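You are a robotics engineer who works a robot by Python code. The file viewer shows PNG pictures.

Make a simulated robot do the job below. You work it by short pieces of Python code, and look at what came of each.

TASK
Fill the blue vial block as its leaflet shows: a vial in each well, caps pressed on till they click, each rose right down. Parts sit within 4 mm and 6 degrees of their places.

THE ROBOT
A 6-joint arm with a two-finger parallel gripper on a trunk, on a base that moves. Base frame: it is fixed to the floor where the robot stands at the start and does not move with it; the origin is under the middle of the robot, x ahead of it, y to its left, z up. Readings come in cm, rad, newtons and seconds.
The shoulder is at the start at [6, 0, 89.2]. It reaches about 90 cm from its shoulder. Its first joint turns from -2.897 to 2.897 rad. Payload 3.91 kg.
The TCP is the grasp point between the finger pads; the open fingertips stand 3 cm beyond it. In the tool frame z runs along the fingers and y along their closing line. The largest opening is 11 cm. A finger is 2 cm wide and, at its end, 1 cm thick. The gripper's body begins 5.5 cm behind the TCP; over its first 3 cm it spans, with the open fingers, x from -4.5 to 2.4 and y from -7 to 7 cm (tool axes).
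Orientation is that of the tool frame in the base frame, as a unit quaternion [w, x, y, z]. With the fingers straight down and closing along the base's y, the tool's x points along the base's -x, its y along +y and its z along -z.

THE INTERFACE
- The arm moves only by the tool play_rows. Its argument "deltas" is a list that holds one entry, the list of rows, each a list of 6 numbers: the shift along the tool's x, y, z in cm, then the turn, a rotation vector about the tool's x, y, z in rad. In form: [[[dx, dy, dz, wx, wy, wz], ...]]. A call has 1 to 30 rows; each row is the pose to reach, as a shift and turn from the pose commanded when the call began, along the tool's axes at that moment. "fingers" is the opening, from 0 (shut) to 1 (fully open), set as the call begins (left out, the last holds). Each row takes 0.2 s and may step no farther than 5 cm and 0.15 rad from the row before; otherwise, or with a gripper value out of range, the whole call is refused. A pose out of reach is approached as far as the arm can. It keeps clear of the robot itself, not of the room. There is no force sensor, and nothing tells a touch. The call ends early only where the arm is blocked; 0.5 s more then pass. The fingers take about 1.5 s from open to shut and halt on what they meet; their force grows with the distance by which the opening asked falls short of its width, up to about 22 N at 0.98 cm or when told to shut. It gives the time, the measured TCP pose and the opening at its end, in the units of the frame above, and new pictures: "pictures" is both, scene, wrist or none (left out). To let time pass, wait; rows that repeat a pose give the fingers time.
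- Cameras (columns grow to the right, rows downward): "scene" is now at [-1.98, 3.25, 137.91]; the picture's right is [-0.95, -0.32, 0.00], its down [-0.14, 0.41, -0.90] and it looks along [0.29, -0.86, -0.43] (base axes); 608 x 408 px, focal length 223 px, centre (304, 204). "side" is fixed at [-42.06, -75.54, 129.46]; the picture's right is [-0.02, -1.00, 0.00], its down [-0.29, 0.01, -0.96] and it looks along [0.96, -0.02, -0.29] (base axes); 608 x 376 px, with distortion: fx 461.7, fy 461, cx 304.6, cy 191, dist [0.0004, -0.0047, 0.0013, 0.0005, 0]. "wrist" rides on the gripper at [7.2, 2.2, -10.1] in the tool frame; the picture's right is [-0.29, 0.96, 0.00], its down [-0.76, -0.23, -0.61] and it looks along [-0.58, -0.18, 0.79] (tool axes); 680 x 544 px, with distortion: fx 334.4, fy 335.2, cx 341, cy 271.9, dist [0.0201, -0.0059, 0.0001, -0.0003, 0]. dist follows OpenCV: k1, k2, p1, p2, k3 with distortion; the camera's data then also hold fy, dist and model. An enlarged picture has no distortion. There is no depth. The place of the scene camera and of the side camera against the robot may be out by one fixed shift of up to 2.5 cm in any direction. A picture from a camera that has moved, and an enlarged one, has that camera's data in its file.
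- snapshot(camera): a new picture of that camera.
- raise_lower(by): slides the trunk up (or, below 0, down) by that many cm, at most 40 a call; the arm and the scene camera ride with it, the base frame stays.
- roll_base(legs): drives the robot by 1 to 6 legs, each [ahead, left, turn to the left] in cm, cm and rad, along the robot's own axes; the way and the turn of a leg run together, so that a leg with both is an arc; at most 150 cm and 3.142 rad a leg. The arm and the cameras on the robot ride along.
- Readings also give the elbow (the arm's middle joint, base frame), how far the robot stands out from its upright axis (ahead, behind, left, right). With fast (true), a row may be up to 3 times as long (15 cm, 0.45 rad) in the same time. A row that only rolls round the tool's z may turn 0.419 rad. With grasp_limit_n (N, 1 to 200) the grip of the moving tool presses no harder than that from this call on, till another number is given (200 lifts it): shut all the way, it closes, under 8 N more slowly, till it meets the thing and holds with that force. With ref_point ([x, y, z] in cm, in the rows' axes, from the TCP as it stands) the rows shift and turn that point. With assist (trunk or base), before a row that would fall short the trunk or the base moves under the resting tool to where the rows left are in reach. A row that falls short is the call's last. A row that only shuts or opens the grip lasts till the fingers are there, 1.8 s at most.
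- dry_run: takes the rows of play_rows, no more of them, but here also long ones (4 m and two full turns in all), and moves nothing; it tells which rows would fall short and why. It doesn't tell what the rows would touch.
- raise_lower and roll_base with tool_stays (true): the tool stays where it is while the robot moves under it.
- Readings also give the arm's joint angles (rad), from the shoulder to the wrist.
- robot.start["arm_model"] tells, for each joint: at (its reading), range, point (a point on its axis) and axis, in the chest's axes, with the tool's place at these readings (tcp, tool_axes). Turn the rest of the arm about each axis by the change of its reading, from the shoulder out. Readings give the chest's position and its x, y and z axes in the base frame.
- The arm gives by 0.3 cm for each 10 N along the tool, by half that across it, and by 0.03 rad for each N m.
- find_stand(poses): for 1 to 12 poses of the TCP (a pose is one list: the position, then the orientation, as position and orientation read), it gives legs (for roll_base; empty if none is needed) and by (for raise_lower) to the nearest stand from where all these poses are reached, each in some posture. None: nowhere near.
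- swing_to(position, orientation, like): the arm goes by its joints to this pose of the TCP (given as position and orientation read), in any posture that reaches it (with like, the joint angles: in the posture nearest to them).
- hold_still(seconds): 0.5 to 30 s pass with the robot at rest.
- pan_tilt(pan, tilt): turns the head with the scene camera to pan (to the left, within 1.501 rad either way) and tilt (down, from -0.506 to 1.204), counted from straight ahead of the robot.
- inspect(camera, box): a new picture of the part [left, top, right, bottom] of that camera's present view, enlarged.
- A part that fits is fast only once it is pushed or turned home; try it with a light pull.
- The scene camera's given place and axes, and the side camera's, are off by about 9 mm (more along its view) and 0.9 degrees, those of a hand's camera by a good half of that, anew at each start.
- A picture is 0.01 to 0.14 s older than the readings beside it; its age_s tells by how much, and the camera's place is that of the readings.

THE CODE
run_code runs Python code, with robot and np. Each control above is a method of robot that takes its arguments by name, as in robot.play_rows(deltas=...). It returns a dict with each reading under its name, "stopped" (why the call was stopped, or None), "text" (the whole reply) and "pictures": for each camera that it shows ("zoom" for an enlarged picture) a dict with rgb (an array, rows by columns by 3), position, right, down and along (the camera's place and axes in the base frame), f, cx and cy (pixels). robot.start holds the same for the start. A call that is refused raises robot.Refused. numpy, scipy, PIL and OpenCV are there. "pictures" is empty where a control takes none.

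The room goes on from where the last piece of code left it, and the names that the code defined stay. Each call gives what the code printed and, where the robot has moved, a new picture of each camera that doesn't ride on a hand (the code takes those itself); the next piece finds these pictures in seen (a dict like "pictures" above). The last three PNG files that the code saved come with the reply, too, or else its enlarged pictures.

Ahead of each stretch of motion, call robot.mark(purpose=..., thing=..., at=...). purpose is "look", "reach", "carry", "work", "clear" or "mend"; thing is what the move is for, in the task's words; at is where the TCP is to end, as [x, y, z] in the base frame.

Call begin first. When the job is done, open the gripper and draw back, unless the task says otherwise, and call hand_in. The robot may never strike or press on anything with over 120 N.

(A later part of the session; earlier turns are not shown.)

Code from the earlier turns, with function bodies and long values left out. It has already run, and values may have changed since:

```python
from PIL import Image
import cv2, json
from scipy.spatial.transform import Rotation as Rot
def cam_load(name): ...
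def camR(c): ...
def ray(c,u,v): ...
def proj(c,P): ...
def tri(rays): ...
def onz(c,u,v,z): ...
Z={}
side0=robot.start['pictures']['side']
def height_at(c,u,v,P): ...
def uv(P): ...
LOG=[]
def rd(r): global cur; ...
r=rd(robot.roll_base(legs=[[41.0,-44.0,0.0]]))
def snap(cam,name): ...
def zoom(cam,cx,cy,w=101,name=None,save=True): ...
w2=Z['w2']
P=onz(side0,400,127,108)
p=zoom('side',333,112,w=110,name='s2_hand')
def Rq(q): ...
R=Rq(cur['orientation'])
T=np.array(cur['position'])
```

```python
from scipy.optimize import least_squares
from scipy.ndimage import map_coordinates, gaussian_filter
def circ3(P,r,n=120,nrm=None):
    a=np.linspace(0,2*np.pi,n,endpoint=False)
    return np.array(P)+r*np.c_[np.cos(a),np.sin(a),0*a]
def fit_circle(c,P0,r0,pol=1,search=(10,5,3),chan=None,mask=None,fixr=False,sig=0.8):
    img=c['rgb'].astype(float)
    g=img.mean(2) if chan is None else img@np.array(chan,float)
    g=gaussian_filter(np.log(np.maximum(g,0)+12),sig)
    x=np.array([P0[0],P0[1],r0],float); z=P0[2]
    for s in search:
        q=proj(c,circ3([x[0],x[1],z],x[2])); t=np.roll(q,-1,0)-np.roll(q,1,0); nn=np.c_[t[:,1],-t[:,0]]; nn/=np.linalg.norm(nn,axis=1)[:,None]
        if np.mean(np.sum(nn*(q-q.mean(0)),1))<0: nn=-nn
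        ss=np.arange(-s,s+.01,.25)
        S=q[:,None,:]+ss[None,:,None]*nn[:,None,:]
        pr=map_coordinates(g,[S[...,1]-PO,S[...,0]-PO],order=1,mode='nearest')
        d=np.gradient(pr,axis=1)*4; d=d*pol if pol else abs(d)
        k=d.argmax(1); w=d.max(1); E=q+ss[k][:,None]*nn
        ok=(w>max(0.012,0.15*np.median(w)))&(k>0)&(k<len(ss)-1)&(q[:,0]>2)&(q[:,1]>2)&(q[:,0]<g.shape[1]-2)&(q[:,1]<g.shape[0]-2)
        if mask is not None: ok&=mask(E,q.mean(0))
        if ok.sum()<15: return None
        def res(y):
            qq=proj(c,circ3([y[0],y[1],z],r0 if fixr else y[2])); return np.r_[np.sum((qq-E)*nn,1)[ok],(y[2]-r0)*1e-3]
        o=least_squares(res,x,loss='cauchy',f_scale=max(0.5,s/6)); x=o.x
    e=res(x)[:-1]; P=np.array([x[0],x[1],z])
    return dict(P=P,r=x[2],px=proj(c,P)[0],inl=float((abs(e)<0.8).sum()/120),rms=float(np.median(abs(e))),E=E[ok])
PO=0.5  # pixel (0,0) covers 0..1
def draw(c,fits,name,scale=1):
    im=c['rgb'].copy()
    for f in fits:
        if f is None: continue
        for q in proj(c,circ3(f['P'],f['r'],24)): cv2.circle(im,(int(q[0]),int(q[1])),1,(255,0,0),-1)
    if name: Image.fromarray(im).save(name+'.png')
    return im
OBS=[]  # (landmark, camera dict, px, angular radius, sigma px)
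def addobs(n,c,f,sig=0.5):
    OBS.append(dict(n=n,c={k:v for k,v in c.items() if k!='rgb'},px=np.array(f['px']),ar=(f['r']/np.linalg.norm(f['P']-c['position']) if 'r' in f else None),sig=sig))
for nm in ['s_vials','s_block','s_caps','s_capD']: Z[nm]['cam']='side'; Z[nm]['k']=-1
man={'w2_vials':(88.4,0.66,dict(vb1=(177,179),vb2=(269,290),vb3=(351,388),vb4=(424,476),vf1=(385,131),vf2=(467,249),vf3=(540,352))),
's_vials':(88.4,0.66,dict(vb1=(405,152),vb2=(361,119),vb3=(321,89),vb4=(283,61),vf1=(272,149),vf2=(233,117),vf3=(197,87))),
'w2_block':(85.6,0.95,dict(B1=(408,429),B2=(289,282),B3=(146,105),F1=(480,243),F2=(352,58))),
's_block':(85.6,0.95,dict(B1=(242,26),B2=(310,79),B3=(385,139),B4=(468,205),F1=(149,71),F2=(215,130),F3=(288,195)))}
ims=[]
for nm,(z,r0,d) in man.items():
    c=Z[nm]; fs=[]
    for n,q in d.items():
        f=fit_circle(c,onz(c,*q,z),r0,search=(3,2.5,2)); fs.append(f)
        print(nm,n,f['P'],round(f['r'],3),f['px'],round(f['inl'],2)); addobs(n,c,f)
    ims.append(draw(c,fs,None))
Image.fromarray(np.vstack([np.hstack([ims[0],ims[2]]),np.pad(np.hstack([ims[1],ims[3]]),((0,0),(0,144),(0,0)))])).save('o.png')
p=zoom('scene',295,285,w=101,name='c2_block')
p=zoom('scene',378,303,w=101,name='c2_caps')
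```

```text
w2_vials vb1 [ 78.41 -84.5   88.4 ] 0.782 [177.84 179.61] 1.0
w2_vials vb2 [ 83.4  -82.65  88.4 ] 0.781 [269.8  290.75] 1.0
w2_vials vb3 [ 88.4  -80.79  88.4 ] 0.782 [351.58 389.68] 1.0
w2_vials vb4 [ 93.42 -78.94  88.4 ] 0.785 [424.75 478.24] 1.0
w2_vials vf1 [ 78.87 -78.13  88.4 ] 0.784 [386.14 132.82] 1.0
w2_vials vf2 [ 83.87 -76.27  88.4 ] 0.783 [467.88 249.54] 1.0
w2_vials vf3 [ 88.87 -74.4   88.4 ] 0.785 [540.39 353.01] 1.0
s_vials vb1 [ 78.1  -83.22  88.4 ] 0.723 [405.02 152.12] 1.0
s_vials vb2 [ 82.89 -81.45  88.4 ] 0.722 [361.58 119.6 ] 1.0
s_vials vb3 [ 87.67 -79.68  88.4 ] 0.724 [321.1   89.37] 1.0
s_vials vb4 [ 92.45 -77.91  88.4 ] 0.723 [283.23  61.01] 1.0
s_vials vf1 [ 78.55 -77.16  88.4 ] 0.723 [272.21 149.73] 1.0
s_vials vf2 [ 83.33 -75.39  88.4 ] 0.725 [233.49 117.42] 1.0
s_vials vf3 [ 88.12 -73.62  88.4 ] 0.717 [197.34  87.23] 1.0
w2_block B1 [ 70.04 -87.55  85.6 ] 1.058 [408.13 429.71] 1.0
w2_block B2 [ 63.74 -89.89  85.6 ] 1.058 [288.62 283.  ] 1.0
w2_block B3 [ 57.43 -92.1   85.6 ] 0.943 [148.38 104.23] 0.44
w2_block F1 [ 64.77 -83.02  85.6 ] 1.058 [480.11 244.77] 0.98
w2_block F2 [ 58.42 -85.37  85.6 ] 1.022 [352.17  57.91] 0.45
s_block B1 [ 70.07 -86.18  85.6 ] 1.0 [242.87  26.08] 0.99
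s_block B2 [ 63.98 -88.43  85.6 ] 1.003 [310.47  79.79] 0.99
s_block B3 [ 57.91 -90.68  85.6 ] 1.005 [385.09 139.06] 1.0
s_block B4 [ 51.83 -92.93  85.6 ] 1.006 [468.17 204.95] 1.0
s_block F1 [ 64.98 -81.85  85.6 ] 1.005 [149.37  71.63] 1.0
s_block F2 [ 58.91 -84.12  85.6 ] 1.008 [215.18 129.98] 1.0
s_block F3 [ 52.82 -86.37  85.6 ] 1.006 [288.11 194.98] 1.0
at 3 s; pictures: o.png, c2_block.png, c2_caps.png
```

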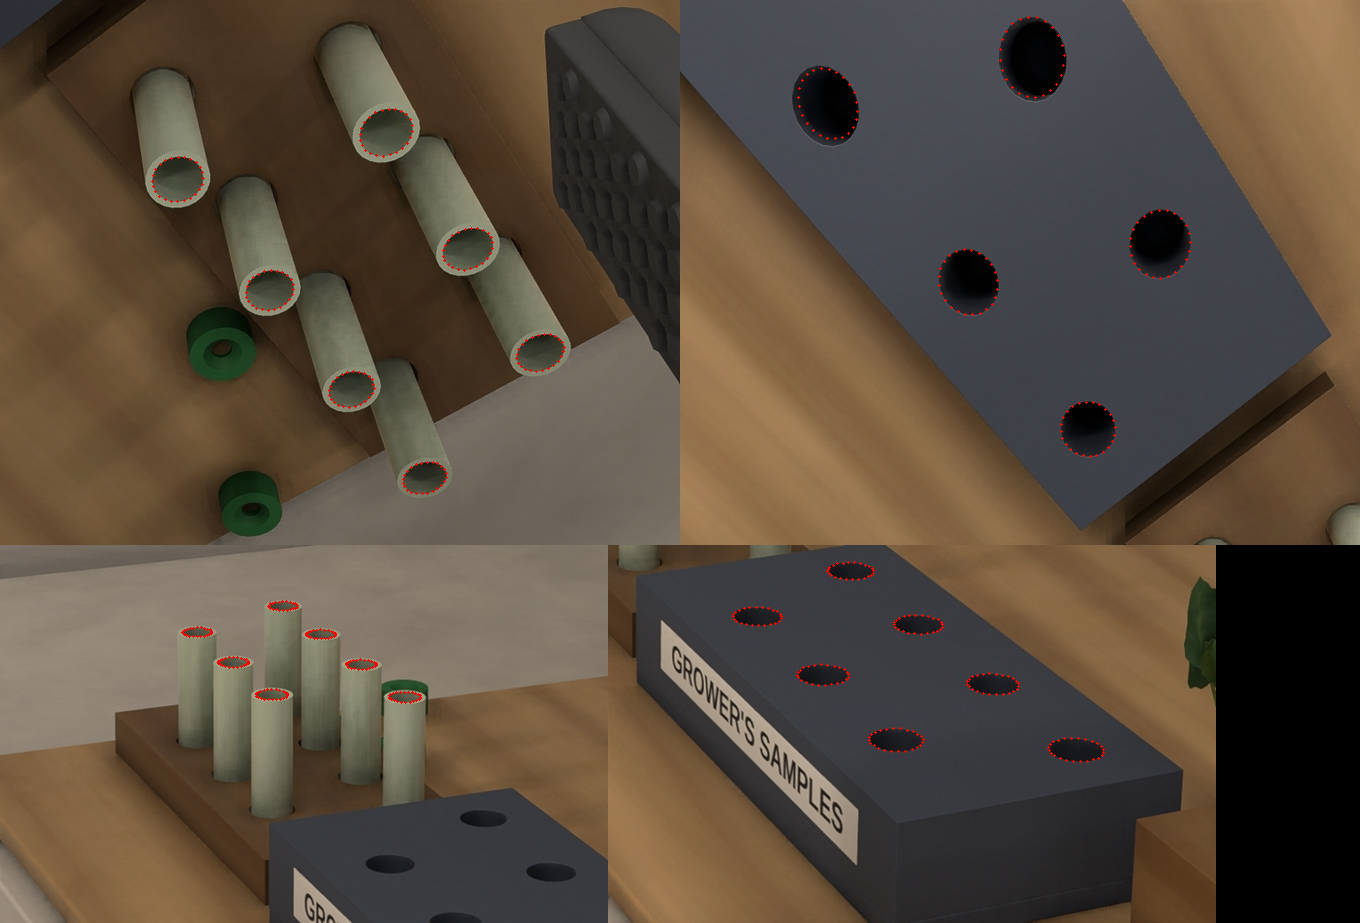

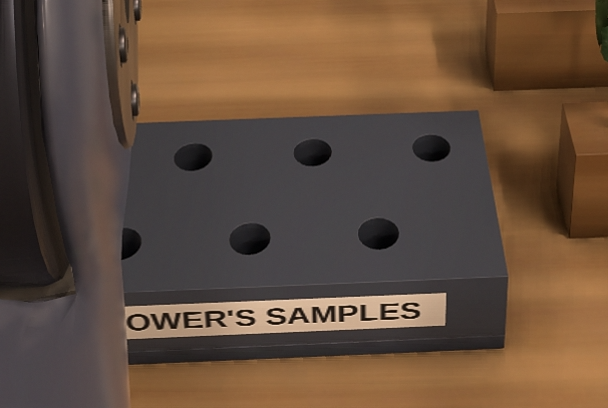

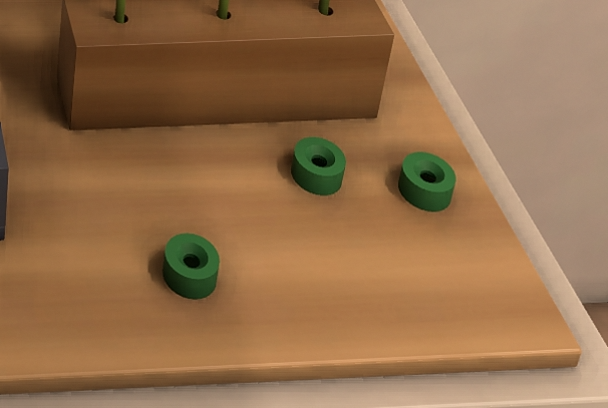

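```python
import inspect as _i
AM=robot.start['arm_model']; q0=np.array(AM['at']); JP=np.array(AM['point'],float); JA=np.array(AM['axis'],float); JR=np.array(AM['range'])
def orth(M):
    u_,s_,v_=np.linalg.svd(M); return u_@v_
T0=np.array(AM['tcp'],float); R0=orth(np.array(AM['tool_axes'],float).T)
def fk(q,chest=(0,0,0),Rc=np.eye(3),allp=False):
    R=np.eye(3); t=np.zeros(3); pts=[]
    for i in range(7):
        pts.append(R@JP[i]+t)
        if i==2: continue
        Ri=Rot.from_rotvec(JA[i]/np.linalg.norm(JA[i])*(q[i]-q0[i])).as_matrix()
        t=R@(JP[i]-Ri@JP[i])+t; R=R@Ri
    P=Rc@(R@T0+t)+chest
    if allp: return P,Rc@R@R0,np.array([Rc@p+chest for p in pts])
    return P,Rc@R@R0
def fkr(r): return fk(r['joint angles'],np.array(r['chest position']),orth(np.array(r['chest axes']).T))
print(fkr(cur)[0],cur['position'],cur['joint angles'],cur['orientation'],cur['chest position'])
print(fkr(robot.start)[0],robot.start['position'])
OBS[:]=[o for o in OBS if not (o['n'] in('B3','F2') and o['c']['cam']=='wrist')]
def fitlist(nm,z,r0,d,pol=1,search=(4,3,2),add=True,chan=None):
    c=Z[nm]; fs=[]
    for n,q in d.items():
        f=fit_circle(c,onz(c,*q,z),r0,pol=pol,search=search,chan=chan); fs.append(f)
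        print(nm,n,f['P'],round(f['r'],3),f['px'],round(f['inl'],2))
        if add and f['inl']>0.6: addobs(n,c,f)
    return draw(c,fs,None)
ims=[fitlist('w2_block',85.6,1.058,dict(B3=(146,105),F2=(352,58)),search=(2,2)),
fitlist('c2_block',85.6,1.02,dict(B2=(193,157),B3=(312,152),B4=(431,148),F2=(250,239),F3=(378,234)),search=(2,2)),
fitlist('c2_caps',82.2,1.32,dict(cA=(191,258),cB=(320,158),cC=(427,174)),pol=0,search=(2.5,2)),
fitlist('s_caps',82.2,1.3,dict(cA=(85,88),cB=(376,188),cC=(440,293)),pol=0,search=(2.5,2)),
fitlist('w2_vials',82.2,1.35,dict(cF=(222,354),cE=(251,514)),pol=0,search=(2.5,2))]
def mosaic(ims,name,ncol=2,sc=1):
    h=max(i.shape[0] for i in ims); w=max(i.shape[1] for i in ims)
    ims=[np.pad(i,((0,h-i.shape[0]),(0,w-i.shape[1]),(0,0))) for i in ims]
    while len(ims)%ncol: ims.append(ims[0]*0)
    M=np.vstack([np.hstack(ims[i:i+ncol]) for i in range(0,len(ims),ncol)])
    if sc!=1: M=cv2.resize(M,None,fx=sc,fy=sc,interpolation=cv2.INTER_AREA)
    Image.fromarray(M).save(name+'.png')
mosaic(ims[1:],'o')
Image.fromarray(cv2.resize(np.hstack([Z['s2_hand']['rgb'][300:370,130:200],Z['s2_hand']['rgb'][300:370,410:480]]),None,fx=8,fy=8,interpolation=cv2.INTER_CUBIC)).save('o2.png')
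```

```text
[ 66.   -85.26 113.1 ] [65.83, -85.37, 113.1] [1.134, 0.464, 0.0, 0.702, 0.0, 1.977, -1.105] [0.0, 0.016, 1.0, 0.0] [40.71, -43.94, 89.21]
[ 25.2  -41.32 113.06] [25.29, -41.36, 113.06]
w2_block B3 [ 57.46 -92.22  85.6 ] 1.059 [145.45 106.66] 0.99
w2_block F2 [ 58.47 -85.38  85.6 ] 1.06 [352.36  59.88] 0.93
c2_block B2 [ 64.44 -89.89  85.6 ] 1.004 [193.07 157.04] 1.0
c2_block B3 [ 58.48 -92.25  85.6 ] 1.006 [312.6  152.41] 0.99
c2_block B4 [ 52.5 -94.6  85.6] 1.001 [431.32 147.93] 1.0
c2_block F2 [ 59.38 -85.67  85.6 ] 1.005 [249.9  238.76] 1.0
c2_block F3 [ 53.4  -88.02  85.6 ] 1.004 [378.36 233.5 ] 1.0
c2_caps cA [ 37.67 -88.18  82.2 ] 1.274 [192.17 255.95] 0.94
c2_caps cB [ 32.   -96.38  82.2 ] 1.277 [320.04 156.24] 0.92
c2_caps cC [ 26.67 -97.11  82.2 ] 1.278 [429.07 171.87] 0.72
s_caps cA [ 36.71 -86.42  82.2 ] 1.272 [85.84 89.59] 0.94
s_caps cB [ 30.94 -94.49  82.2 ] 1.27 [376.11 188.49] 0.93
s_caps cC [ 25.63 -95.12  82.2 ] 1.267 [439.41 294.24] 0.93
w2_vials cF [ 90.2  -85.03  82.2 ] 1.335 [222.71 354.6 ] 0.73
w2_vials cE [ 99.33 -85.82  82.2 ] 1.338 [252.03 514.99] 0.87
at 3 s; pictures: o.png, o2.png
```

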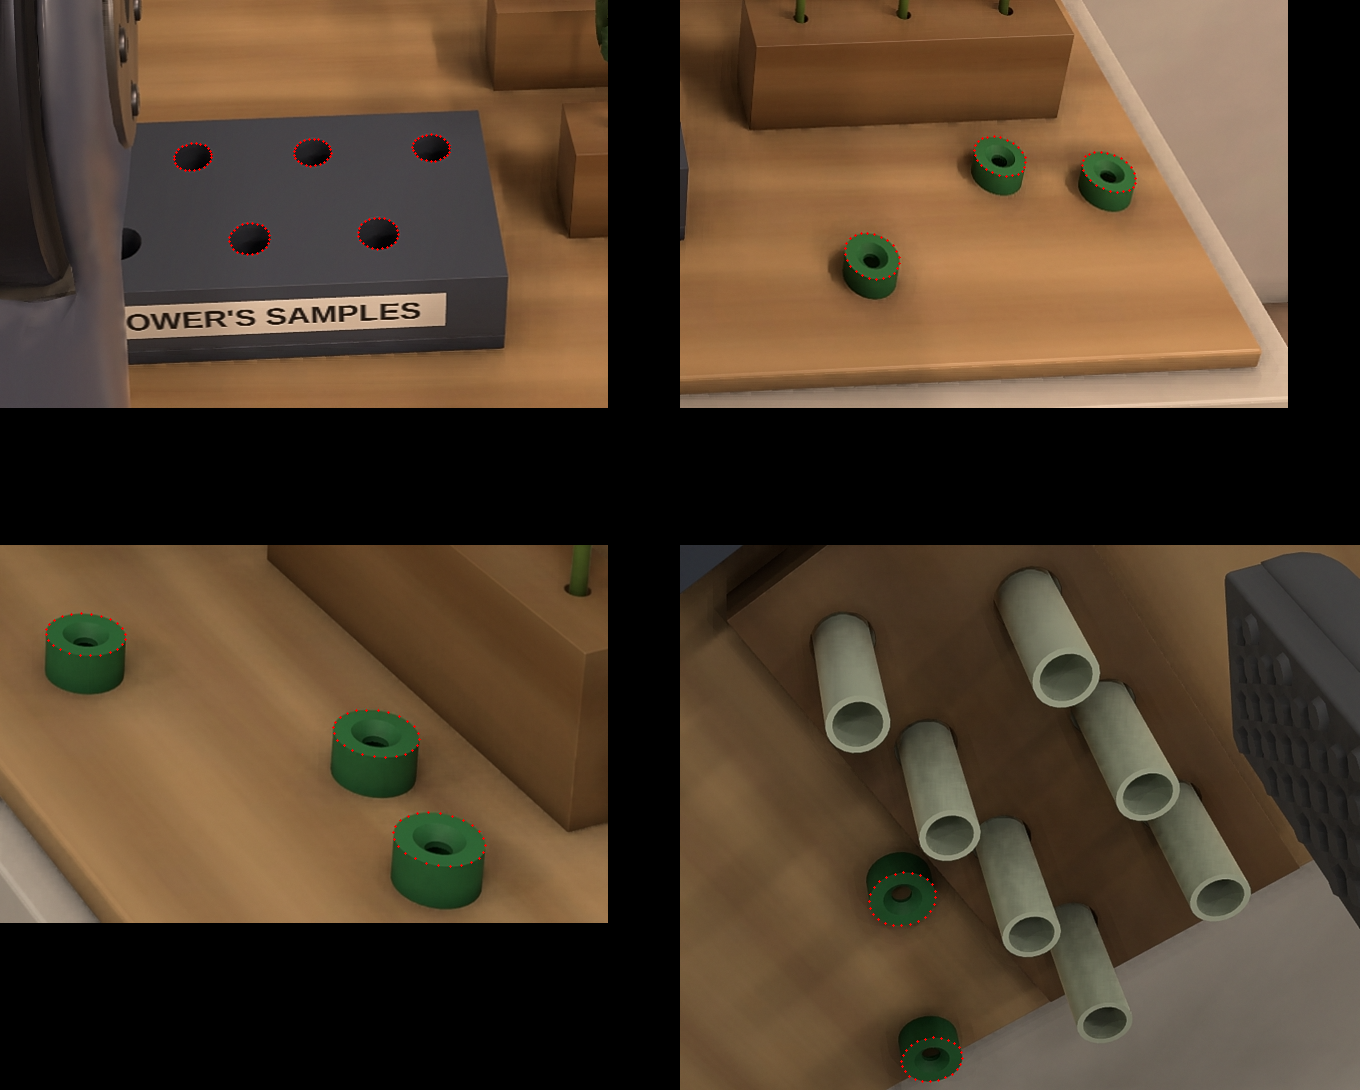

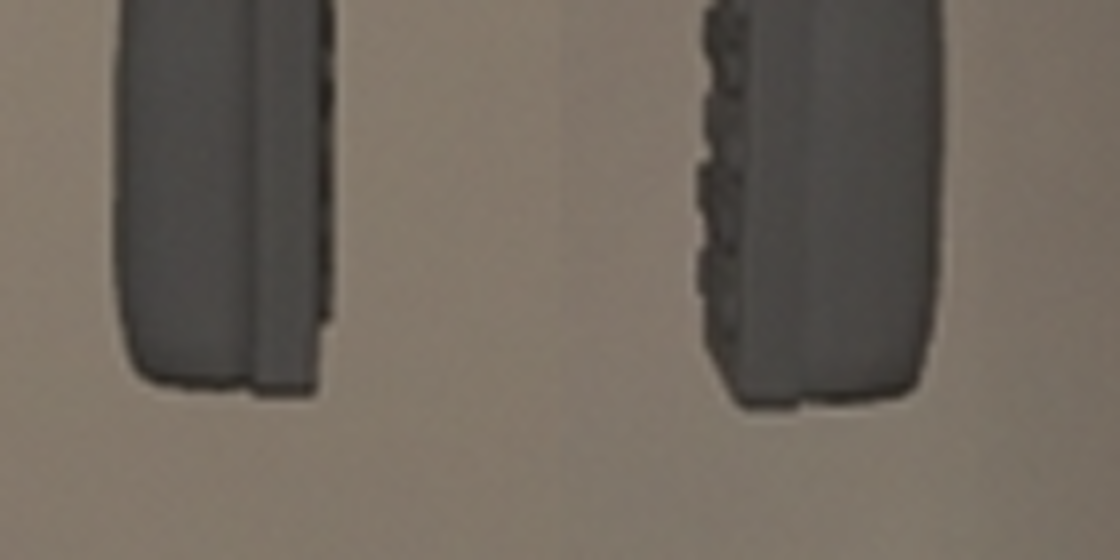

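```python
STOP={}  # k -> (T,R) best reading of the tool
def stop_pose(r):
    Tf,Rf=fkr(r); T=(np.array(r['position'])+Tf)/2
    Rr=Rq(np.array(r['orientation'])/np.linalg.norm(r['orientation']))
    return T,Rot.from_matrix([Rr,Rf]).mean().as_matrix()
STOP[0]=stop_pose(LOG[0])
Wt0=np.array([7.17,2.17,-10.12]); WR0=orth(Rq(cur['orientation']/np.linalg.norm(cur['orientation'])).T@camR(Z['w2']))
def mkcam(c,pos,R):
    d=dict(c); d['position']=pos; d['right'],d['down'],d['along']=R[:,0],R[:,1],R[:,2]; return d
TOBS=[]  # tool points: (cam dict, (sx,sy), px, sig)
def addtool(c,sx,sy,px,sig): TOBS.append(dict(c={k:v for k,v in c.items() if k!='rgb'},s=(sx,sy),px=np.array(px,float),sig=sig))
addtool(Z['w2_fl'],1,-1,(327,125),3); addtool(Z['w2_fl'],-1,-1,(456,331),3)
addtool(Z['w2_fr'],1,1,(216,124),3); addtool(Z['w2_fr'],-1,1,(229,392),4)
addtool(Z['s2_hand'],1,1,(169.8,349.6),0.7); addtool(Z['s2_hand'],1,-1,(432.5,351.1),0.7)
WELL=dict(B1=(1.5,1),B2=(.5,1),B3=(-.5,1),B4=(-1.5,1),F1=(1,-1),F2=(0,-1),F3=(-1,-1))
PAR=dict(side=np.zeros(6),scene=np.zeros(6),wrist=np.zeros(6),fing=np.array([1.0,0.05,3.0]),
 block=np.array([61.,-88.,85.4,np.radians(20.3),6.5,2.9]),zv=np.array([88.3]),zc=np.array([82.]),rad=np.array([1.02,0.75,1.3]))
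for o in OBS:
    if o['n'][0] in 'vc' and o['n'] not in PAR: PAR[o['n']]=onz(o['c'],*o['px'],88.4 if o['n'][0]=='v' else 82.2)[:2]
PAR['k0']=np.zeros(6)
def lm(n,p=None):
    p=p or PAR
    if n in WELL:
        b=p['block']; a,s=WELL[n]; c_,s_=np.cos(b[3]),np.sin(b[3])
        return np.array([b[0]+a*b[4]*c_+s*b[5]*s_, b[1]+a*b[4]*s_-s*b[5]*c_, b[2]])
    if len(p[n])==3: return p[n]
    return np.r_[p[n],p['zv'] if n[0]=='v' else p['zc']]
def rv(w): return Rot.from_rotvec(w).as_matrix()
def toolp(k,p=None):
    p=p or PAR; T,R=STOP[k]; e=p.get('k%d'%k,np.zeros(6)); return T+e[:3],rv(e[3:])@R
def cal(c,p=None):
    p=p or PAR
    if c['cam']=='wrist':
        T,R=toolp(c['k'],p); e=p['wrist']; return mkcam(c,T+R@(Wt0+e[:3]),R@WR0@rv(e[3:]))
    e=p[c['cam']]; return mkcam(c,np.array(c['position'])+e[:3],orth(camR(c))@rv(e[3:]))
def ba(verbose=True):
    keys=list(PAR); sz=[len(PAR[k]) for k in keys]; ix=np.cumsum([0]+sz)
    def un(x): return {k:x[ix[i]:ix[i+1]] for i,k in enumerate(keys)}
    def res(x,split=False):
        p=un(x); out=[]; cache={}
        def cc(c):
            key=(c['cam'],c['k'] if c['cam']!='side' else 0)
            if key not in cache:
                d=cal(c,p); cache[key]=(d['position'],camR(d))
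            return mkcam(c,*cache[key])
        for o in OBS:
            c=cc(o['c']); P=lm(o['n'],p); e=(proj(c,P)[0]-o['px'])/o['sig']
            ci=0 if o['n'] in WELL else 1 if o['n'][0]=='v' else 2
            ea=0 if o['ar'] is None else (p['rad'][ci]/np.linalg.norm(P-c['position'])-o['ar'])*c['f']/1.0
            out.append(np.r_[e,ea])
        for o in TOBS:
            c=cc(o['c']); T,R=toolp(o['c']['k'],p); f=p['fing']
            P=T+R@np.array([o['s'][0]*f[0],o['s'][1]*(o['c']['gap']/2+f[1]),f[2]])
            out.append(np.r_[(proj(c,P)[0]-o['px'])/o['sig'],0])
        if split: return out
        pr=[p['side']/np.r_[[1.5]*3,[.012]*3],p['scene']/np.r_[[1.5]*3,[.012]*3],p['wrist']/np.r_[[.35]*3,[.007]*3],(p['fing']-[1,.05,3])/[.04,.05,.04]]
        pr+=[p[k]/np.r_[[.07]*3,[.002]*3] for k in keys if k[0]=='k']
        return np.concatenate(out+pr)
    x0=np.concatenate([PAR[k] for k in keys])
    o=least_squares(res,x0,loss='soft_l1',f_scale=2,x_scale='jac',max_nfev=25)
    PAR.update(un(o.x))
    if verbose:
        sd=un(np.sqrt(np.diag(np.linalg.pinv(o.jac.T@o.jac))))
        print('cost',o.cost,len(o.fun))
        for k in keys:
            if verbose>1 or k in('side','scene','wrist','fing','block','zv','zc','rad'): print(k,np.array2string(PAR[k],precision=3),np.array2string(sd[k],precision=3))
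        for ob,e in zip(OBS+TOBS,res(o.x,True)):
            if abs(e).max()>3: print('  big',ob.get('n',ob.get('s')),ob['c']['cam'],ob['c']['k'],e)
ba(2)
```

```text
cost 66.75148637576477 162
side [-0.209 -0.719  0.137  0.     0.004 -0.005] [0.99  0.416 0.457 0.002 0.004 0.002]
scene [-0.283  0.312  0.059 -0.001  0.005  0.014] [0.51  0.501 0.568 0.006 0.005 0.002]
wrist [ 0.077 -0.076  0.849 -0.003 -0.001 -0.001] [0.089 0.067 0.147 0.005 0.004 0.002]
fing [0.994 0.133 2.89 ] [0.017 0.051 0.088]
block [ 60.17  -88.059  85.621   0.357   6.459   2.92 ] [0.373 0.132 0.462 0.004 0.059 0.027]
zv [88.409] [0.45]
zc [81.84] [0.486]
rad [1.012 0.746 1.29 ] [0.014 0.013 0.019]
vb1 [ 78.337 -84.464] [0.428 0.138]
vb2 [ 83.166 -82.687] [0.459 0.146]
vb3 [ 88.018 -80.906] [0.495 0.158]
vb4 [ 92.893 -79.119] [0.537 0.172]
vf1 [ 78.768 -78.343] [0.43  0.148]
vf2 [ 83.598 -76.554] [0.461 0.163]
vf3 [ 88.449 -74.755] [0.497 0.18 ]
cA [ 37.439 -87.718] [0.411 0.156]
cB [ 31.664 -95.878] [0.438 0.199]
cC [ 26.308 -96.523] [0.465 0.213]
cF [ 90.291 -85.057] [0.53  0.176]
cE [ 99.323 -85.844] [0.62 0.2 ]
k0 [ 0.403  0.113 -0.419 -0.003 -0.007 -0.002] [0.358 0.102 0.37  0.002 0.005 0.002]
  big (1, -1) side 0 [4.23 0.4  0.  ]
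at 3 s; pictures: none, as the robot has not moved
```

```python
from scipy.spatial.transform import Slerp
CMD=[STOP[0][0].copy(),STOP[0][1].copy()]
def path(T0_,R0_,wps,Rend=None,vmax=22.,acc=45.,rb=3.,rfrac=(0,1),wmax=0.6,vend=None,dend=0):
    P=[np.array(T0_,float)]+[np.array(w,float) for w in wps]; pts=[P[0]]
    for i in range(1,len(P)-1):
        a,b,c=P[i-1],P[i],P[i+1]; la,lc=np.linalg.norm(b-a),np.linalg.norm(c-b)
        r_=rb[i-1] if np.ndim(rb) else rb
        p0=b+(a-b)/la*min(r_,la*(.95 if i==1 else .5)); p2=b+(c-b)/lc*min(r_,lc*(.95 if i==len(P)-2 else .5))
        pts+=[(1-t)**2*p0+2*t*(1-t)*b+t*t*p2 for t in np.linspace(0,1,20)]
    pts.append(P[-1]); pts=np.array(pts); s=np.r_[0,np.cumsum(np.linalg.norm(np.diff(pts,axis=0),axis=1)+1e-9)]; L=s[-1]
    Rend=R0_ if Rend is None else Rend
    ang=np.linalg.norm(Rot.from_matrix(R0_.T@Rend).as_rotvec())
    g=np.linspace(0,L,600); X=np.c_[[np.interp(g,s,pts[:,i]) for i in range(3)]].T
    f=np.clip((g/L-rfrac[0])/(rfrac[1]-rfrac[0]),0,1)
    if rfrac!=(0,1): f=f*f*(3-2*f)
    v=np.full(600,float(vmax)); ds=g[1]
    v=np.minimum(v,wmax/np.maximum(np.gradient(f,ds)*ang,1e-9))
    from scipy.ndimage import gaussian_filter1d as g1
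    kap=np.linalg.norm(np.gradient(np.gradient(g1(X,4,axis=0,mode='nearest'),ds,axis=0),ds,axis=0),axis=1); kap[:25]=0;kap[-25:]=0
    v=np.minimum(v,np.sqrt(acc*1.2/np.maximum(kap,1e-6)))
    if vend: v[g>L-dend]=np.minimum(v[g>L-dend],vend)
    v[0]=v[-1]=0
    for i in range(1,600): v[i]=min(v[i],np.sqrt(v[i-1]**2+2*acc*ds))
    for i in range(598,-1,-1): v[i]=min(v[i],np.sqrt(v[i+1]**2+2*acc*ds))
    t=np.r_[0,np.cumsum(2*ds/(v[1:]+v[:-1]))]; n=max(1,int(np.ceil(max(t[-1],ang/wmax)/0.2)))
    tt=np.linspace(0,t[-1],n+1)[1:]; w=Rot.from_matrix(R0_.T@Rend).as_rotvec()
    return [(np.array([np.interp(x,t,X[:,i]) for i in range(3)]),R0_@rv(w*np.interp(x,t,f))) for x in tt]
def rows_of(poses):
    T,R=CMD
    return [[float(x) for x in np.r_[R.T@(P-T),Rot.from_matrix(R.T@Q).as_rotvec()]] for P,Q in poses]
def play(poses,gap=None,quiet=False,**kw):
    for i in range(0,len(poses),30):
        ch=poses[i:i+30]
        if gap is not None: kw['fingers']=float(gap/11)
        r=rd(robot.play_rows(deltas=[rows_of(ch)],**kw))
        CMD[0],CMD[1]=ch[-1][0].copy(),ch[-1][1].copy()
        k=len(LOG)-1; STOP[k]=stop_pose(r); LOG[k]['cmd']=(CMD[0].copy(),CMD[1].copy())
        if not quiet or r['stopped']: print('k',k,'t',r['time_s'],'rows',len(ch),'cmd',CMD[0],'read-cmd',np.array(r['position'])-CMD[0],'fk-cmd',fkr(r)[0]-CMD[0],'rot',np.round(Rot.from_matrix(STOP[k][1]@CMD[1].T).as_rotvec()*1e3,1),'gap',r['finger_gap'],r['stopped'] or '')
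        if r['stopped']: print(r['text']); raise RuntimeError('stopped')
    return r
def move(wps,Rend=None,gap=None,kw={},**a): return play(path(CMD[0],CMD[1],wps,Rend,**a),gap,**kw)
def grip(gap,**kw): return play([(CMD[0].copy(),CMD[1].copy())],gap,**kw)
def mark(p,t,at): robot.mark(purpose=p,thing=t,at=[round(float(x),1) for x in at])
def Rdown(yaw):  # tool x points to azimuth pi+yaw
    return rv([0,0,yaw])@np.diag([-1.,1,-1])
RD=Rdown(-0.031); print(Rot.from_matrix(RD@CMD[1].T).as_rotvec()*1e3)
H=lm('vf1')+[0,0,5.8]
ps=path(CMD[0],CMD[1],[H+[0,0,5],H],RD,rb=6); print(np.array([p for p,_ in ps]))
print(robot.dry_run(deltas=[rows_of(ps)])['text'])
mark('reach','vial',lm('vf1')+[0,0,1])
r=play(ps,gap=3.8); print(r['text'])
p=snap('wrist','w3')
```

```text
[-0.6  -0.22 -0.54]
[[ 66.37 -85.06 112.6 ]
 [ 67.75 -84.32 111.12]
 [ 70.   -83.1  108.69]
 [ 72.5  -81.74 105.98]
 [ 75.   -80.38 103.27]
 [ 77.21 -79.19 100.27]
 [ 78.47 -78.5   97.05]
 [ 78.76 -78.35  94.93]
 [ 78.77 -78.34  94.21]]
every row is in reach
k 1 t 5.8 rows 9 cmd [ 78.77 -78.34  94.21] read-cmd [-0.15 -0.01 -0.15] fk-cmd [ 0.05  0.05 -0.08] rot [ 3.3  3.3 -0.5] gap 3.78 
time_s: 5.8
position: [78.62, -78.35, 94.06]
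orientation: [-0.002, 0.016, 1.0, 0.002]
finger_gap: 3.78
joint angles: [0.82, 0.487, 0.0, 1.239, 0.0, 1.419, -0.789]
elbow: [56.52, -54.35, 122.94]
joints allow a turn about the tool's z of: [3.665, -2.094]
trunk travel left (down, up): [-33.2, 25.8]
robot x, y, heading: [40.86, -43.87, 0.004]
stands out: [43.7, 29.6, 29.6, 40.1]
chest position: [40.74, -43.94, 89.21]
chest axes: [[1.0, -0.0001, -0.0004], [0.0001, 1.0, 0.0003], [0.0004, -0.0003, 1.0]]
head pan, tilt: [-1.248, 0.443]
at 6 s; pictures: scene, side, w3.png
```

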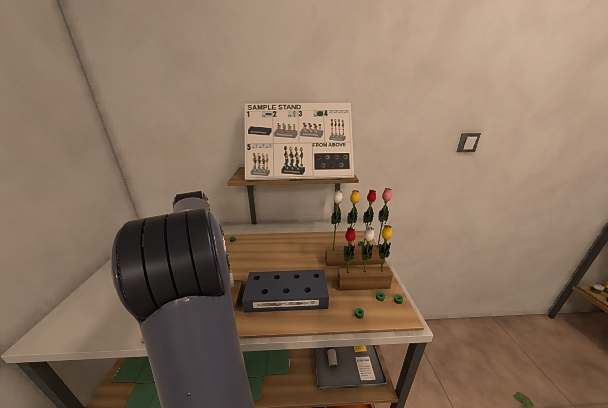

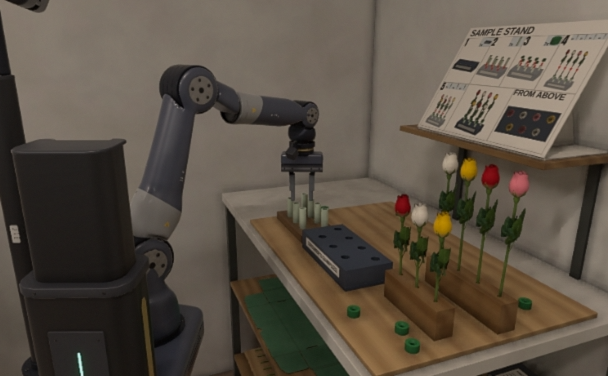

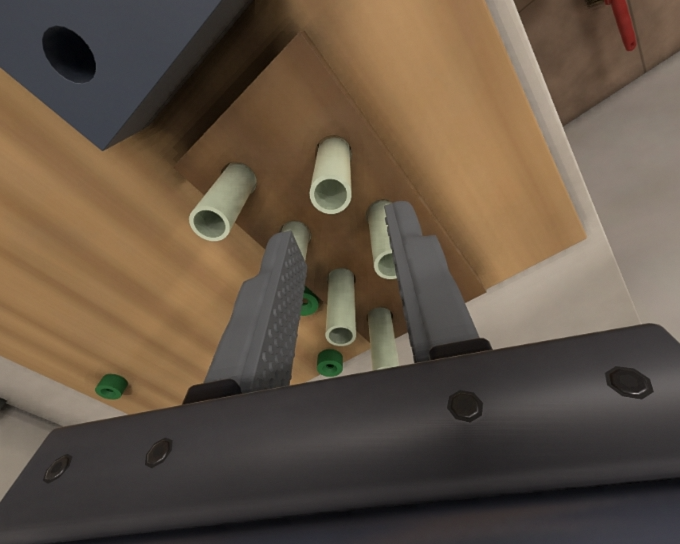

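```python
def fit_circle(c,P0,r0,pol=1,search=(10,5,3),chan=None,mask=None,fixr=False,sig=0.8):
    img=c['rgb'].astype(float)
    g=img.mean(2) if chan is None else img@np.array(chan,float)
    g=gaussian_filter(g,sig)
    x=np.array([P0[0],P0[1],r0],float); z=P0[2]
    for it,s in enumerate(search):
        q=proj(c,circ3([x[0],x[1],z],x[2])); t=np.roll(q,-1,0)-np.roll(q,1,0); nn=np.c_[t[:,1],-t[:,0]]; nn/=np.linalg.norm(nn,axis=1)[:,None]
        if np.mean(np.sum(nn*(q-q.mean(0)),1))<0: nn=-nn
        ss=np.arange(-s,s+.01,.25)
        S=q[:,None,:]+ss[None,:,None]*nn[:,None,:]
        pr=map_coordinates(g,[S[...,1]-PO,S[...,0]-PO],order=1,mode='nearest')
        d=np.gradient(pr,axis=1)*4; d=d*pol if pol else abs(d)
        k=d.argmax(1); w=d.max(1); E=q+ss[k][:,None]*nn
        ok=(w>0.8)&(k>0)&(k<len(ss)-1)&(q[:,0]>2)&(q[:,1]>2)&(q[:,0]<g.shape[1]-2)&(q[:,1]<g.shape[0]-2)
        if mask is not None: ok&=mask(E,q.mean(0))
        if ok.sum()<15: return None
        def res(y):
            qq=proj(c,circ3([y[0],y[1],z],r0 if fixr else y[2])); return np.r_[np.sum((qq-E)*nn,1)[ok],(y[2]-r0)*1e-3]
        x=least_squares(res,x,loss='cauchy',f_scale=max(0.5,s/6)).x
    e=res(x)[:-1]; P=np.array([x[0],x[1],z])
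    return dict(P=P,r=x[2],px=proj(c,P)[0],inl=float((abs(e)<1.0).sum()/120),rms=float(np.median(abs(e))),E=E[ok])
def coarse(c,P0,r0,pol=1,rng=30,chan=None,sig=1.5):
    g=gaussian_filter(c['rgb'].astype(float).mean(2) if chan is None else c['rgb']@np.array(chan,float),sig)
    gy,gx=np.gradient(g); q=proj(c,circ3(P0,r0,72)); t=np.roll(q,-1,0)-np.roll(q,1,0); nn=np.c_[t[:,1],-t[:,0]]; nn/=np.linalg.norm(nn,axis=1)[:,None]
    if np.mean(np.sum(nn*(q-q.mean(0)),1))<0: nn=-nn
    d=np.arange(-rng,rng+1); X=np.clip((q[:,0][None,None]+d[None,:,None]).astype(int),0,g.shape[1]-1); Y=np.clip((q[:,1][None,None]+d[:,None,None]).astype(int),0,g.shape[0]-1)
    s=gx[Y,X]*nn[:,0]+gy[Y,X]*nn[:,1]; s=s*pol if pol else abs(s); s=np.tanh(s/2.).mean(2)
    i,j=np.unravel_index(s.argmax(),s.shape); q0_=proj(c,P0)[0]
    return onz(c,q0_[0]+d[j],q0_[1]+d[i],P0[2])
def rawcam(cam):
    p=robot.snapshot(camera=cam)['pictures'][cam]; p['cam']=cam; p['k']=len(LOG)-1; p['gap']=cur['finger_gap']; return p
def look(cam,P,r0,pol=1,tol=0.6,full=None,chan=None,w=None,mask=None,fixr=False):
    full=full or rawcam(cam); cf=cal(full); q=proj(cf,P)[0]; H_,W_=full['rgb'].shape[:2]
    if not(8<q[0]<W_-8 and 8<q[1]<H_-8): return None,None
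    dist=np.linalg.norm(P-cf['position'])
    p=zoom(cam,q[0],q[1],w=w or max(W_/6,5*r0*full['f']/dist)); c=cal(p)
    P1=coarse(c,P,r0,pol,rng=max(3,int(tol*c['f']/dist)),chan=chan)
    f=fit_circle(c,P1,r0,pol,search=(4,3,2),chan=chan,mask=mask,fixr=fixr)
    if f is not None: f['dist']=np.linalg.norm(f['P']-c['position']); f['c']=c; f['raw']=p
    return f,c
def rad(n): return PAR['rad'][0 if n in WELL else 1 if n[0]=='v' else 2]
def observe(cam,names,tol=0.6,add=True,minin=0.7):
    full=rawcam(cam); ims=[]; out={}
    for n in names:
        f,c=look(cam,lm(n),rad(n),pol=0 if n[0]=='c' else 1,tol=tol,full=full)
        if f is None: print(cam,n,'none'); continue
        print(cam,n,'d',f['P']-lm(n),'r',round(f['r'],3),'inl',round(f['inl'],2)); out[n]=f
        if add and f['inl']>minin:
            OBS.append(dict(n=n,c={k:v for k,v in f['raw'].items() if k!='rgb'},px=f['px'],ar=f['r']/f['dist'],sig=1.0 if cam=='wrist' else 0.5))
        im=draw(c,[f],None); x,y=f['px'].astype(int); ims.append(im[max(y-150,0):y+150,max(x-150,0):x+150])
    return out,ims
for o in OBS: o['ar']=None
PAR['k1']=np.zeros(6)
o1,i1=observe('wrist',['vf1','vb1','vb3','B1','cE'],tol=0.7)
o2,i2=observe('scene',['B1','B2','B3','B4','F1','F2','F3'],tol=0.5)
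o3,i3=observe('side',['B1','B4','F1','F3','vf1','vb1'],tol=0.3)
mosaic(i1+i2[:3],'o',4)
p=zoom('wrist',340,235,w=150,name='w3_f')
p=zoom('side',302,195,w=60,name='s3_f')
```

```text
wrist vf1 d [-0.91 -0.32  0.  ] r 0.787 inl 0.99
wrist vb1 none
wrist vb3 d [-0.62 -0.45  0.  ] r 0.787 inl 0.57
wrist B1 none
wrist cE d [-0.59 -0.54  0.  ] r 1.353 inl 0.95
scene B1 d [-0.09 -0.02  0.  ] r 1.011 inl 1.0
scene B2 d [-0.05 -0.    0.  ] r 1.012 inl 1.0
scene B3 d [-0.01  0.03  0.  ] r 1.012 inl 1.0
scene B4 d [0.03 0.06 0.  ] r 1.009 inl 1.0
scene F1 d [-0.05 -0.05  0.  ] r 1.014 inl 1.0
scene F2 d [-0.02 -0.03  0.  ] r 1.012 inl 1.0
scene F3 d [0.02 0.   0.  ] r 1.012 inl 1.0
side B1 d [ 0.07 -0.    0.  ] r 1.016 inl 1.0
side B4 d [ 0.   -0.01  0.  ] r 1.02 inl 0.99
side F1 d [-0.03  0.01  0.  ] r 1.019 inl 1.0
side F3 d [-0.07 -0.    0.  ] r 1.015 inl 1.0
side vf1 d [ 0.03 -0.01  0.  ] r 0.733 inl 1.0
side vb1 d [0.11 0.01 0.  ] r 0.733 inl 1.0
at 6 s; pictures: o.png, w3_f.png, s3_f.png
```

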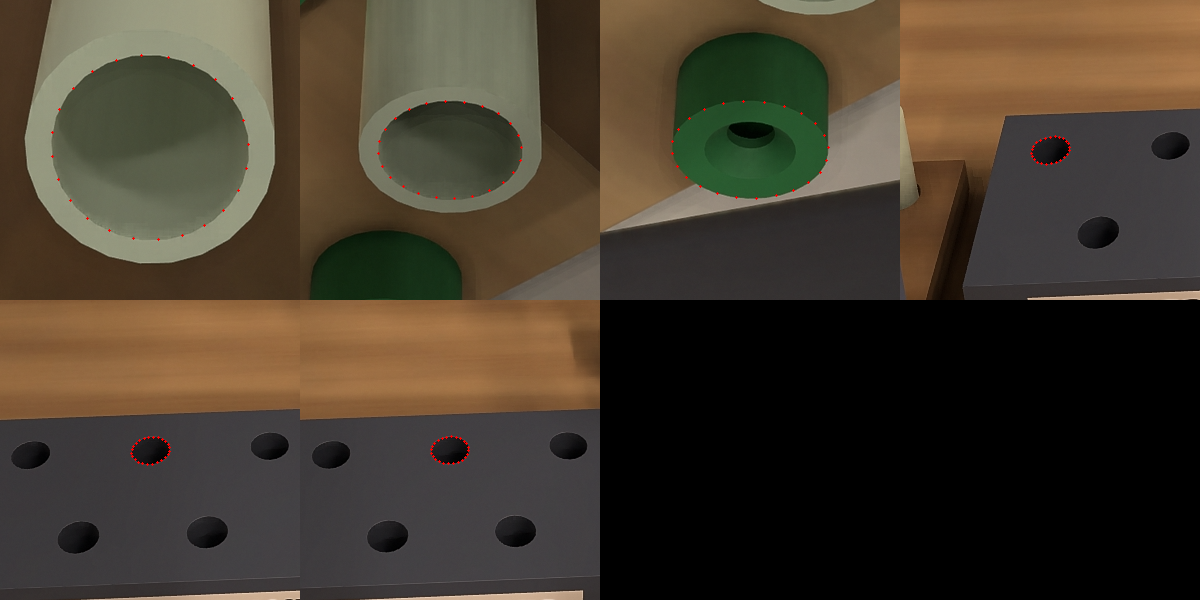

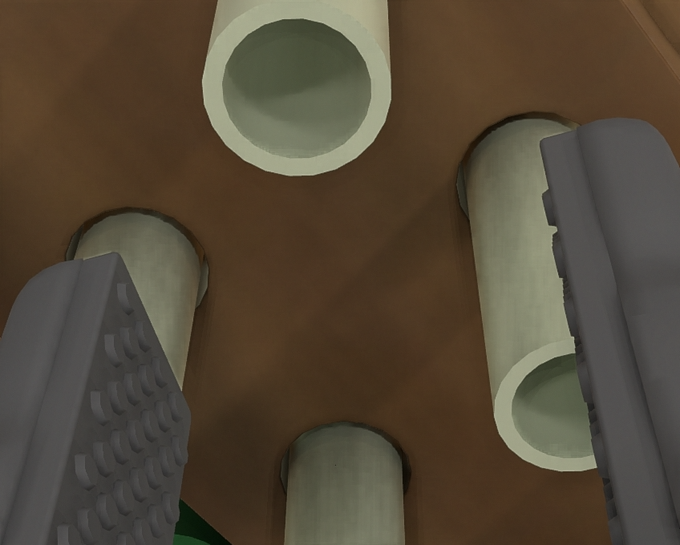

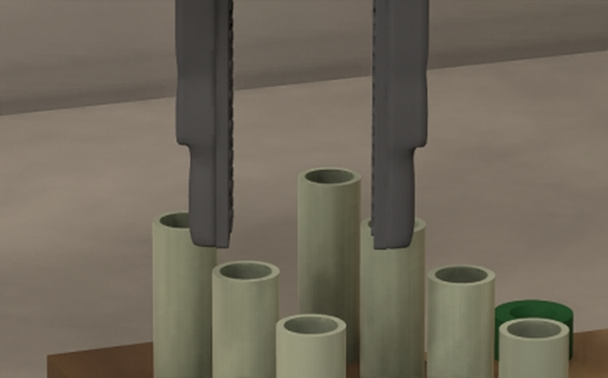

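```python
o1,i1=observe('wrist',['vb1','B1','vb3'],tol=1.3,minin=0.55)
addtool(Z['w3_f'],1,-1,(118,250),3); addtool(Z['w3_f'],-1,-1,(191,409),4); addtool(Z['w3_f'],1,1,(539,139),3)
addtool(Z['s3_f'],1,1,(229.5,248),1); addtool(Z['s3_f'],1,-1,(374.5,249.5),1)
PAR['fs']=np.zeros(3)
FS={'side':0,'scene':1,'wrist':2}
def cal(c,p=None):
    p=p or PAR
    if c['cam']=='wrist':
        T,R=toolp(c['k'],p); e=p['wrist']; d=mkcam(c,T+R@(Wt0+e[:3]),R@WR0@rv(e[3:]))
    else:
        e=p[c['cam']]; d=mkcam(c,np.array(c['position'])+e[:3],orth(camR(c))@rv(e[3:]))
    s=1+p['fs'][FS[c['cam']]]; d['f']=c['f']*s
    if 'fy' in c: d['fy']=c['fy']*s
    return d
SFS=0.02
def ba(verbose=True,free=None):
    allk=list(PAR); keys=[k for k in allk if free is None or k in free]; sz=[len(PAR[k]) for k in keys]; ix=np.cumsum([0]+sz)
    def un(x): return {**PAR,**{k:x[ix[i]:ix[i+1]] for i,k in enumerate(keys)}}
    for o in OBS+TOBS:
        if 'xy' not in o: c=o['c']; o['xy']=(o['px']-[c['cx'],c['cy']])/c['f']
    def res(x,split=False):
        p=un(x); out=[]; cache={}; tc={}
        def cc(c):
            key=(c['cam'],c['k'] if c['cam']!='side' else 0)
            if key not in cache:
                d=cal(c,p); cache[key]=(d['position'],camR(d),1+p['fs'][FS[c['cam']]])
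            return cache[key]
        for o in OBS:
            pos,Rc,s=cc(o['c']); P=lm(o['n'],p); q=(P-pos)@Rc; e=(s*q[:2]/q[2]-o['xy'])*o['c']['f']/o['sig']
            ci=0 if o['n'] in WELL else 1 if o['n'][0]=='v' else 2
            ea=0 if o['ar'] is None else (p['rad'][ci]/np.linalg.norm(q)-o['ar'])*o['c']['f']/0.7
            out.append((e[0],e[1],ea))
        for o in TOBS:
            pos,Rc,s=cc(o['c']); k=o['c']['k']
            if k not in tc: tc[k]=toolp(k,p)
            T,R=tc[k]; f=p['fing']
            P=T+R@np.array([o['s'][0]*f[0],o['s'][1]*(o['c']['gap']/2+f[1]),f[2]]); q=(P-pos)@Rc
            e=(s*q[:2]/q[2]-o['xy'])*o['c']['f']/o['sig']; out.append((e[0],e[1],0))
        out=np.array(out)
        if split: return out
        out=out/(1+(out/3)**2)**.25
        pr=[p['side']/np.r_[[1.5]*3,[.012]*3],p['scene']/np.r_[[1.5]*3,[.012]*3],p['wrist']/np.r_[[.4]*3,[.007]*3],(p['fing']-[1,.05,3])/[.04,.05,.04],p['fs']/SFS]
        pr+=[p[k]/np.r_[[.07]*3,[.002]*3] for k in keys if k[0]=='k']
        return np.concatenate([out.ravel()]+pr)
    x0=np.concatenate([PAR[k] for k in keys])
    o=least_squares(res,x0,x_scale='jac',max_nfev=40)
    PAR.update(un(o.x))
    if verbose:
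        sd=un(np.sqrt(np.diag(np.linalg.pinv(o.jac.T@o.jac))))
        print('cost',o.cost,len(o.fun),o.nfev)
        for k in keys:
            if verbose>1 or k in('side','scene','wrist','fing','block','zv','zc','rad','fs'): print(k,np.array2string(PAR[k],precision=3),np.array2string(sd[k],precision=3))
        for ob,e in zip(OBS+TOBS,res(o.x,True)):
            if abs(e).max()>3: print('  big',ob.get('n',ob.get('s')),ob['c']['cam'],ob['c']['k'],e)
ba(2)
```

```text
wrist vb1 d [-0.97 -0.52  0.  ] r 0.751 inl 0.43
wrist B1 d [-0.86 -0.36  0.  ] r 0.911 inl 0.12
wrist vb3 d [-0.61 -0.46  0.  ] r 0.794 inl 0.99
cost 9.682779148411045 234 16
side [-0.006 -1.386  0.824 -0.004 -0.    -0.003] [0.681 0.302 0.285 0.001 0.003 0.002]
scene [-1.011  0.115  0.227  0.002  0.003  0.009] [0.302 0.445 0.55  0.005 0.003 0.002]
wrist [-0.113 -0.082  1.013  0.006 -0.004 -0.007] [0.058 0.04  0.077 0.003 0.003 0.002]
fing [0.979 0.065 2.991] [0.011 0.015 0.04 ]
block [ 59.408 -88.18   86.199   0.362   6.387   2.893] [0.087 0.066 0.085 0.003 0.022 0.011]
zv [88.998] [0.078]
zc [82.612] [0.097]
rad [1.008 0.746 1.279] [0.012 0.006 0.013]
vb1 [ 77.23  -84.537] [0.073 0.058]
vb2 [ 81.895 -82.771] [0.081 0.061]
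vb3 [ 86.564 -81.011] [0.092 0.065]
vb4 [ 91.229 -79.247] [0.114 0.075]
vf1 [ 77.621 -78.524] [0.069 0.058]
vf2 [ 82.29  -76.761] [0.082 0.065]
vf3 [ 86.956 -74.997] [0.098 0.073]
cA [ 36.779 -87.869] [0.148 0.106]
cB [ 31.077 -95.976] [0.168 0.126]
cC [ 25.777 -96.621] [0.184 0.138]
cF [ 88.647 -85.04 ] [0.114 0.076]
cE [ 97.286 -85.754] [0.152 0.09 ]
k0 [-0.03  -0.019 -0.03  -0.     0.    -0.   ] [0.063 0.057 0.059 0.002 0.002 0.002]
k1 [0.032 0.022 0.028 0.    0.    0.   ] [0.063 0.057 0.059 0.002 0.002 0.002]
fs [ 0.002 -0.001  0.002] [0.006 0.01  0.005]
at 6 s; pictures: 062_zoom.png, 063_zoom.png, 064_zoom.png
```

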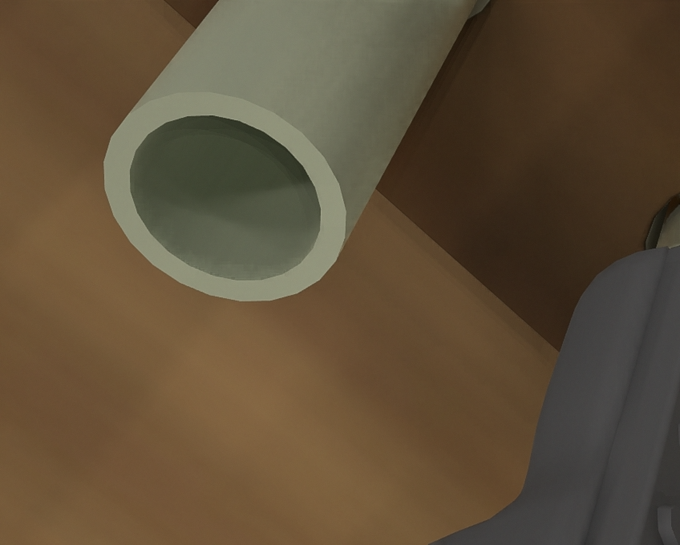

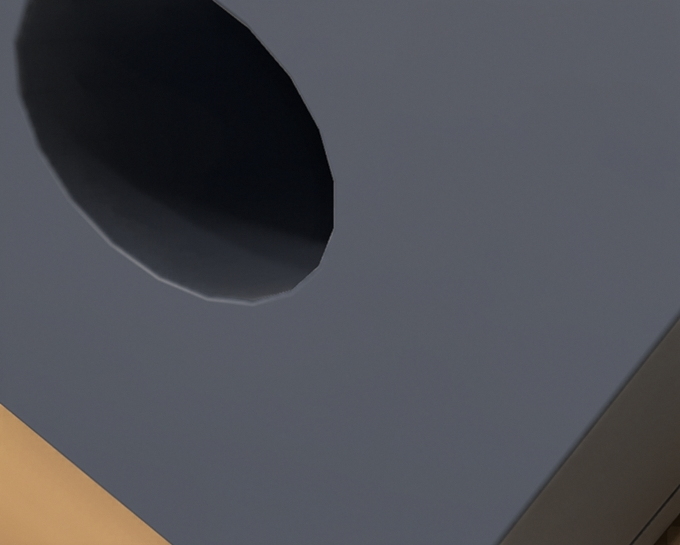

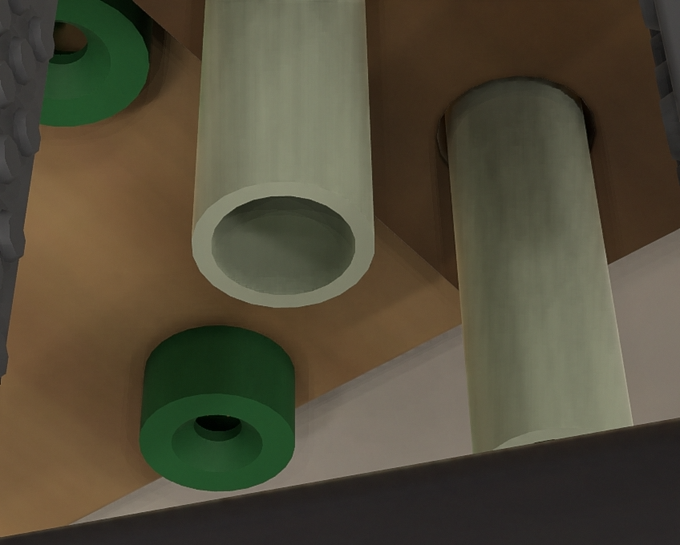

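```python
SFS=0.001
o1,i1=observe('wrist',['vb1','B1','vf1','vb3','cE'],tol=0.2,minin=0.6)
ba()
f,c=look('wrist',lm('vf1'),0.945,pol=-1,tol=0.1); print('outer',f['r'],f['inl'],f['P']-lm('vf1'))
PAR['cG']=onz(cal(rawcam('wrist')),111,389,PAR['zc'][0])[:2]
PAR['cD']=onz(cal(Z['s_capD']),396,222,PAR['zc'][0])[:2]
print(lm('cG'),lm('cD'))
o2,i2=observe('wrist',['cG'],tol=0.5); o3,i3=observe('scene',['cG','cA','cB','cC'],tol=0.8); o4,i4=observe('side',['cD','cA','cB','cC'],tol=0.3)
ba(2)
mosaic(i1+i2+i3[:1]+i4[:1],'o',4)
p=zoom('scene',315,150,w=101,name='c3_leaf')
```

```text
wrist vb1 d [-0.01  0.    0.  ] r 0.742 inl 1.0
wrist B1 d [-0.01  0.02  0.  ] r 1.017 inl 0.68
wrist vf1 d [-0. -0.  0.] r 0.743 inl 1.0
wrist vb3 d [ 0. -0.  0.] r 0.742 inl 1.0
wrist cE d [0. 0. 0.] r 1.269 inl 0.96
cost 10.505235540962117 249 5
side [ 0.101 -1.373  0.751 -0.004 -0.    -0.003] [0.371 0.29  0.18  0.001 0.002 0.001]
scene [-1.056  0.145  0.279  0.002  0.002  0.009] [0.247 0.245 0.278 0.004 0.003 0.002]
wrist [-0.131 -0.078  1.034  0.006 -0.004 -0.007] [0.038 0.037 0.058 0.002 0.002 0.002]
fing [0.979 0.066 2.99 ] [0.011 0.014 0.04 ]
block [ 59.387 -88.177  86.196   0.361   6.39    2.894] [0.071 0.065 0.083 0.002 0.02  0.01 ]
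zv [88.999] [0.078]
zc [82.612] [0.096]
rad [1.014 0.743 1.274] [0.007 0.004 0.01 ]
fs [0. 0. 0.] [0.001 0.001 0.001]
outer 0.9438196896301273 0.7833333333333333 [-0. -0.  0.]
[  93.32 -108.33   82.61] [  39.35 -122.52   82.61]
wrist cG d [ 0.42 -0.73  0.  ] r 1.27 inl 0.95
scene cG d [ 0.41 -0.75  0.  ] r 1.266 inl 0.97
scene cA d [-0. -0.  0.] r 1.272 inl 0.95
scene cB d [-0.01 -0.    0.  ] r 1.269 inl 0.94
scene cC d [ 0.   -0.01  0.  ] r 1.271 inl 0.97
side cD d [-0.03  0.    0.  ] r 1.27 inl 0.94
side cA d [ 0. -0.  0.] r 1.273 inl 0.93
side cB d [ 0.01 -0.    0.  ] r 1.271 inl 0.94
side cC d [0.01 0.   0.  ] r 1.272 inl 0.95
cost 10.719072318441357 276 8
side [ 0.101 -1.368  0.757 -0.004 -0.    -0.003] [0.368 0.289 0.174 0.001 0.002 0.001]
scene [-1.078  0.124  0.297  0.002  0.002  0.01 ] [0.173 0.203 0.217 0.003 0.002 0.001]
wrist [-0.132 -0.076  1.035  0.006 -0.004 -0.007] [0.037 0.035 0.058 0.002 0.002 0.002]
fing [0.979 0.066 2.99 ] [0.011 0.014 0.04 ]
block [ 59.386 -88.178  86.197   0.361   6.39    2.894] [0.07  0.065 0.083 0.002 0.02  0.01 ]
zv [88.999] [0.078]
zc [82.616] [0.094]
rad [1.014 0.743 1.272] [0.007 0.004 0.007]
vb1 [ 77.221 -84.54 ] [0.062 0.057]
vb2 [ 81.891 -82.774] [0.073 0.06 ]
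vb3 [ 86.565 -81.013] [0.081 0.063]
vb4 [ 91.237 -79.249] [0.099 0.072]
vf1 [ 77.617 -78.523] [0.062 0.056]
vf2 [ 82.289 -76.758] [0.074 0.062]
vf3 [ 86.96  -74.994] [0.087 0.069]
cA [ 36.745 -87.859] [0.124 0.102]
cB [ 31.044 -95.961] [0.142 0.12 ]
cC [ 25.749 -96.602] [0.157 0.13 ]
cF [ 88.64  -85.048] [0.103 0.074]
cE [ 97.291 -85.766] [0.134 0.086]
k0 [-0.029 -0.021 -0.03   0.    -0.    -0.001] [0.057 0.056 0.058 0.002 0.001 0.001]
k1 [ 0.031  0.024  0.028 -0.     0.001  0.   ] [0.057 0.056 0.058 0.002 0.001 0.001]
fs [0. 0. 0.] [0.001 0.001 0.001]
cG [  93.736 -109.062] [0.144 0.167]
cD [  39.316 -122.512] [0.173 0.178]
at 6 s; pictures: o.png, c3_leaf.png
```

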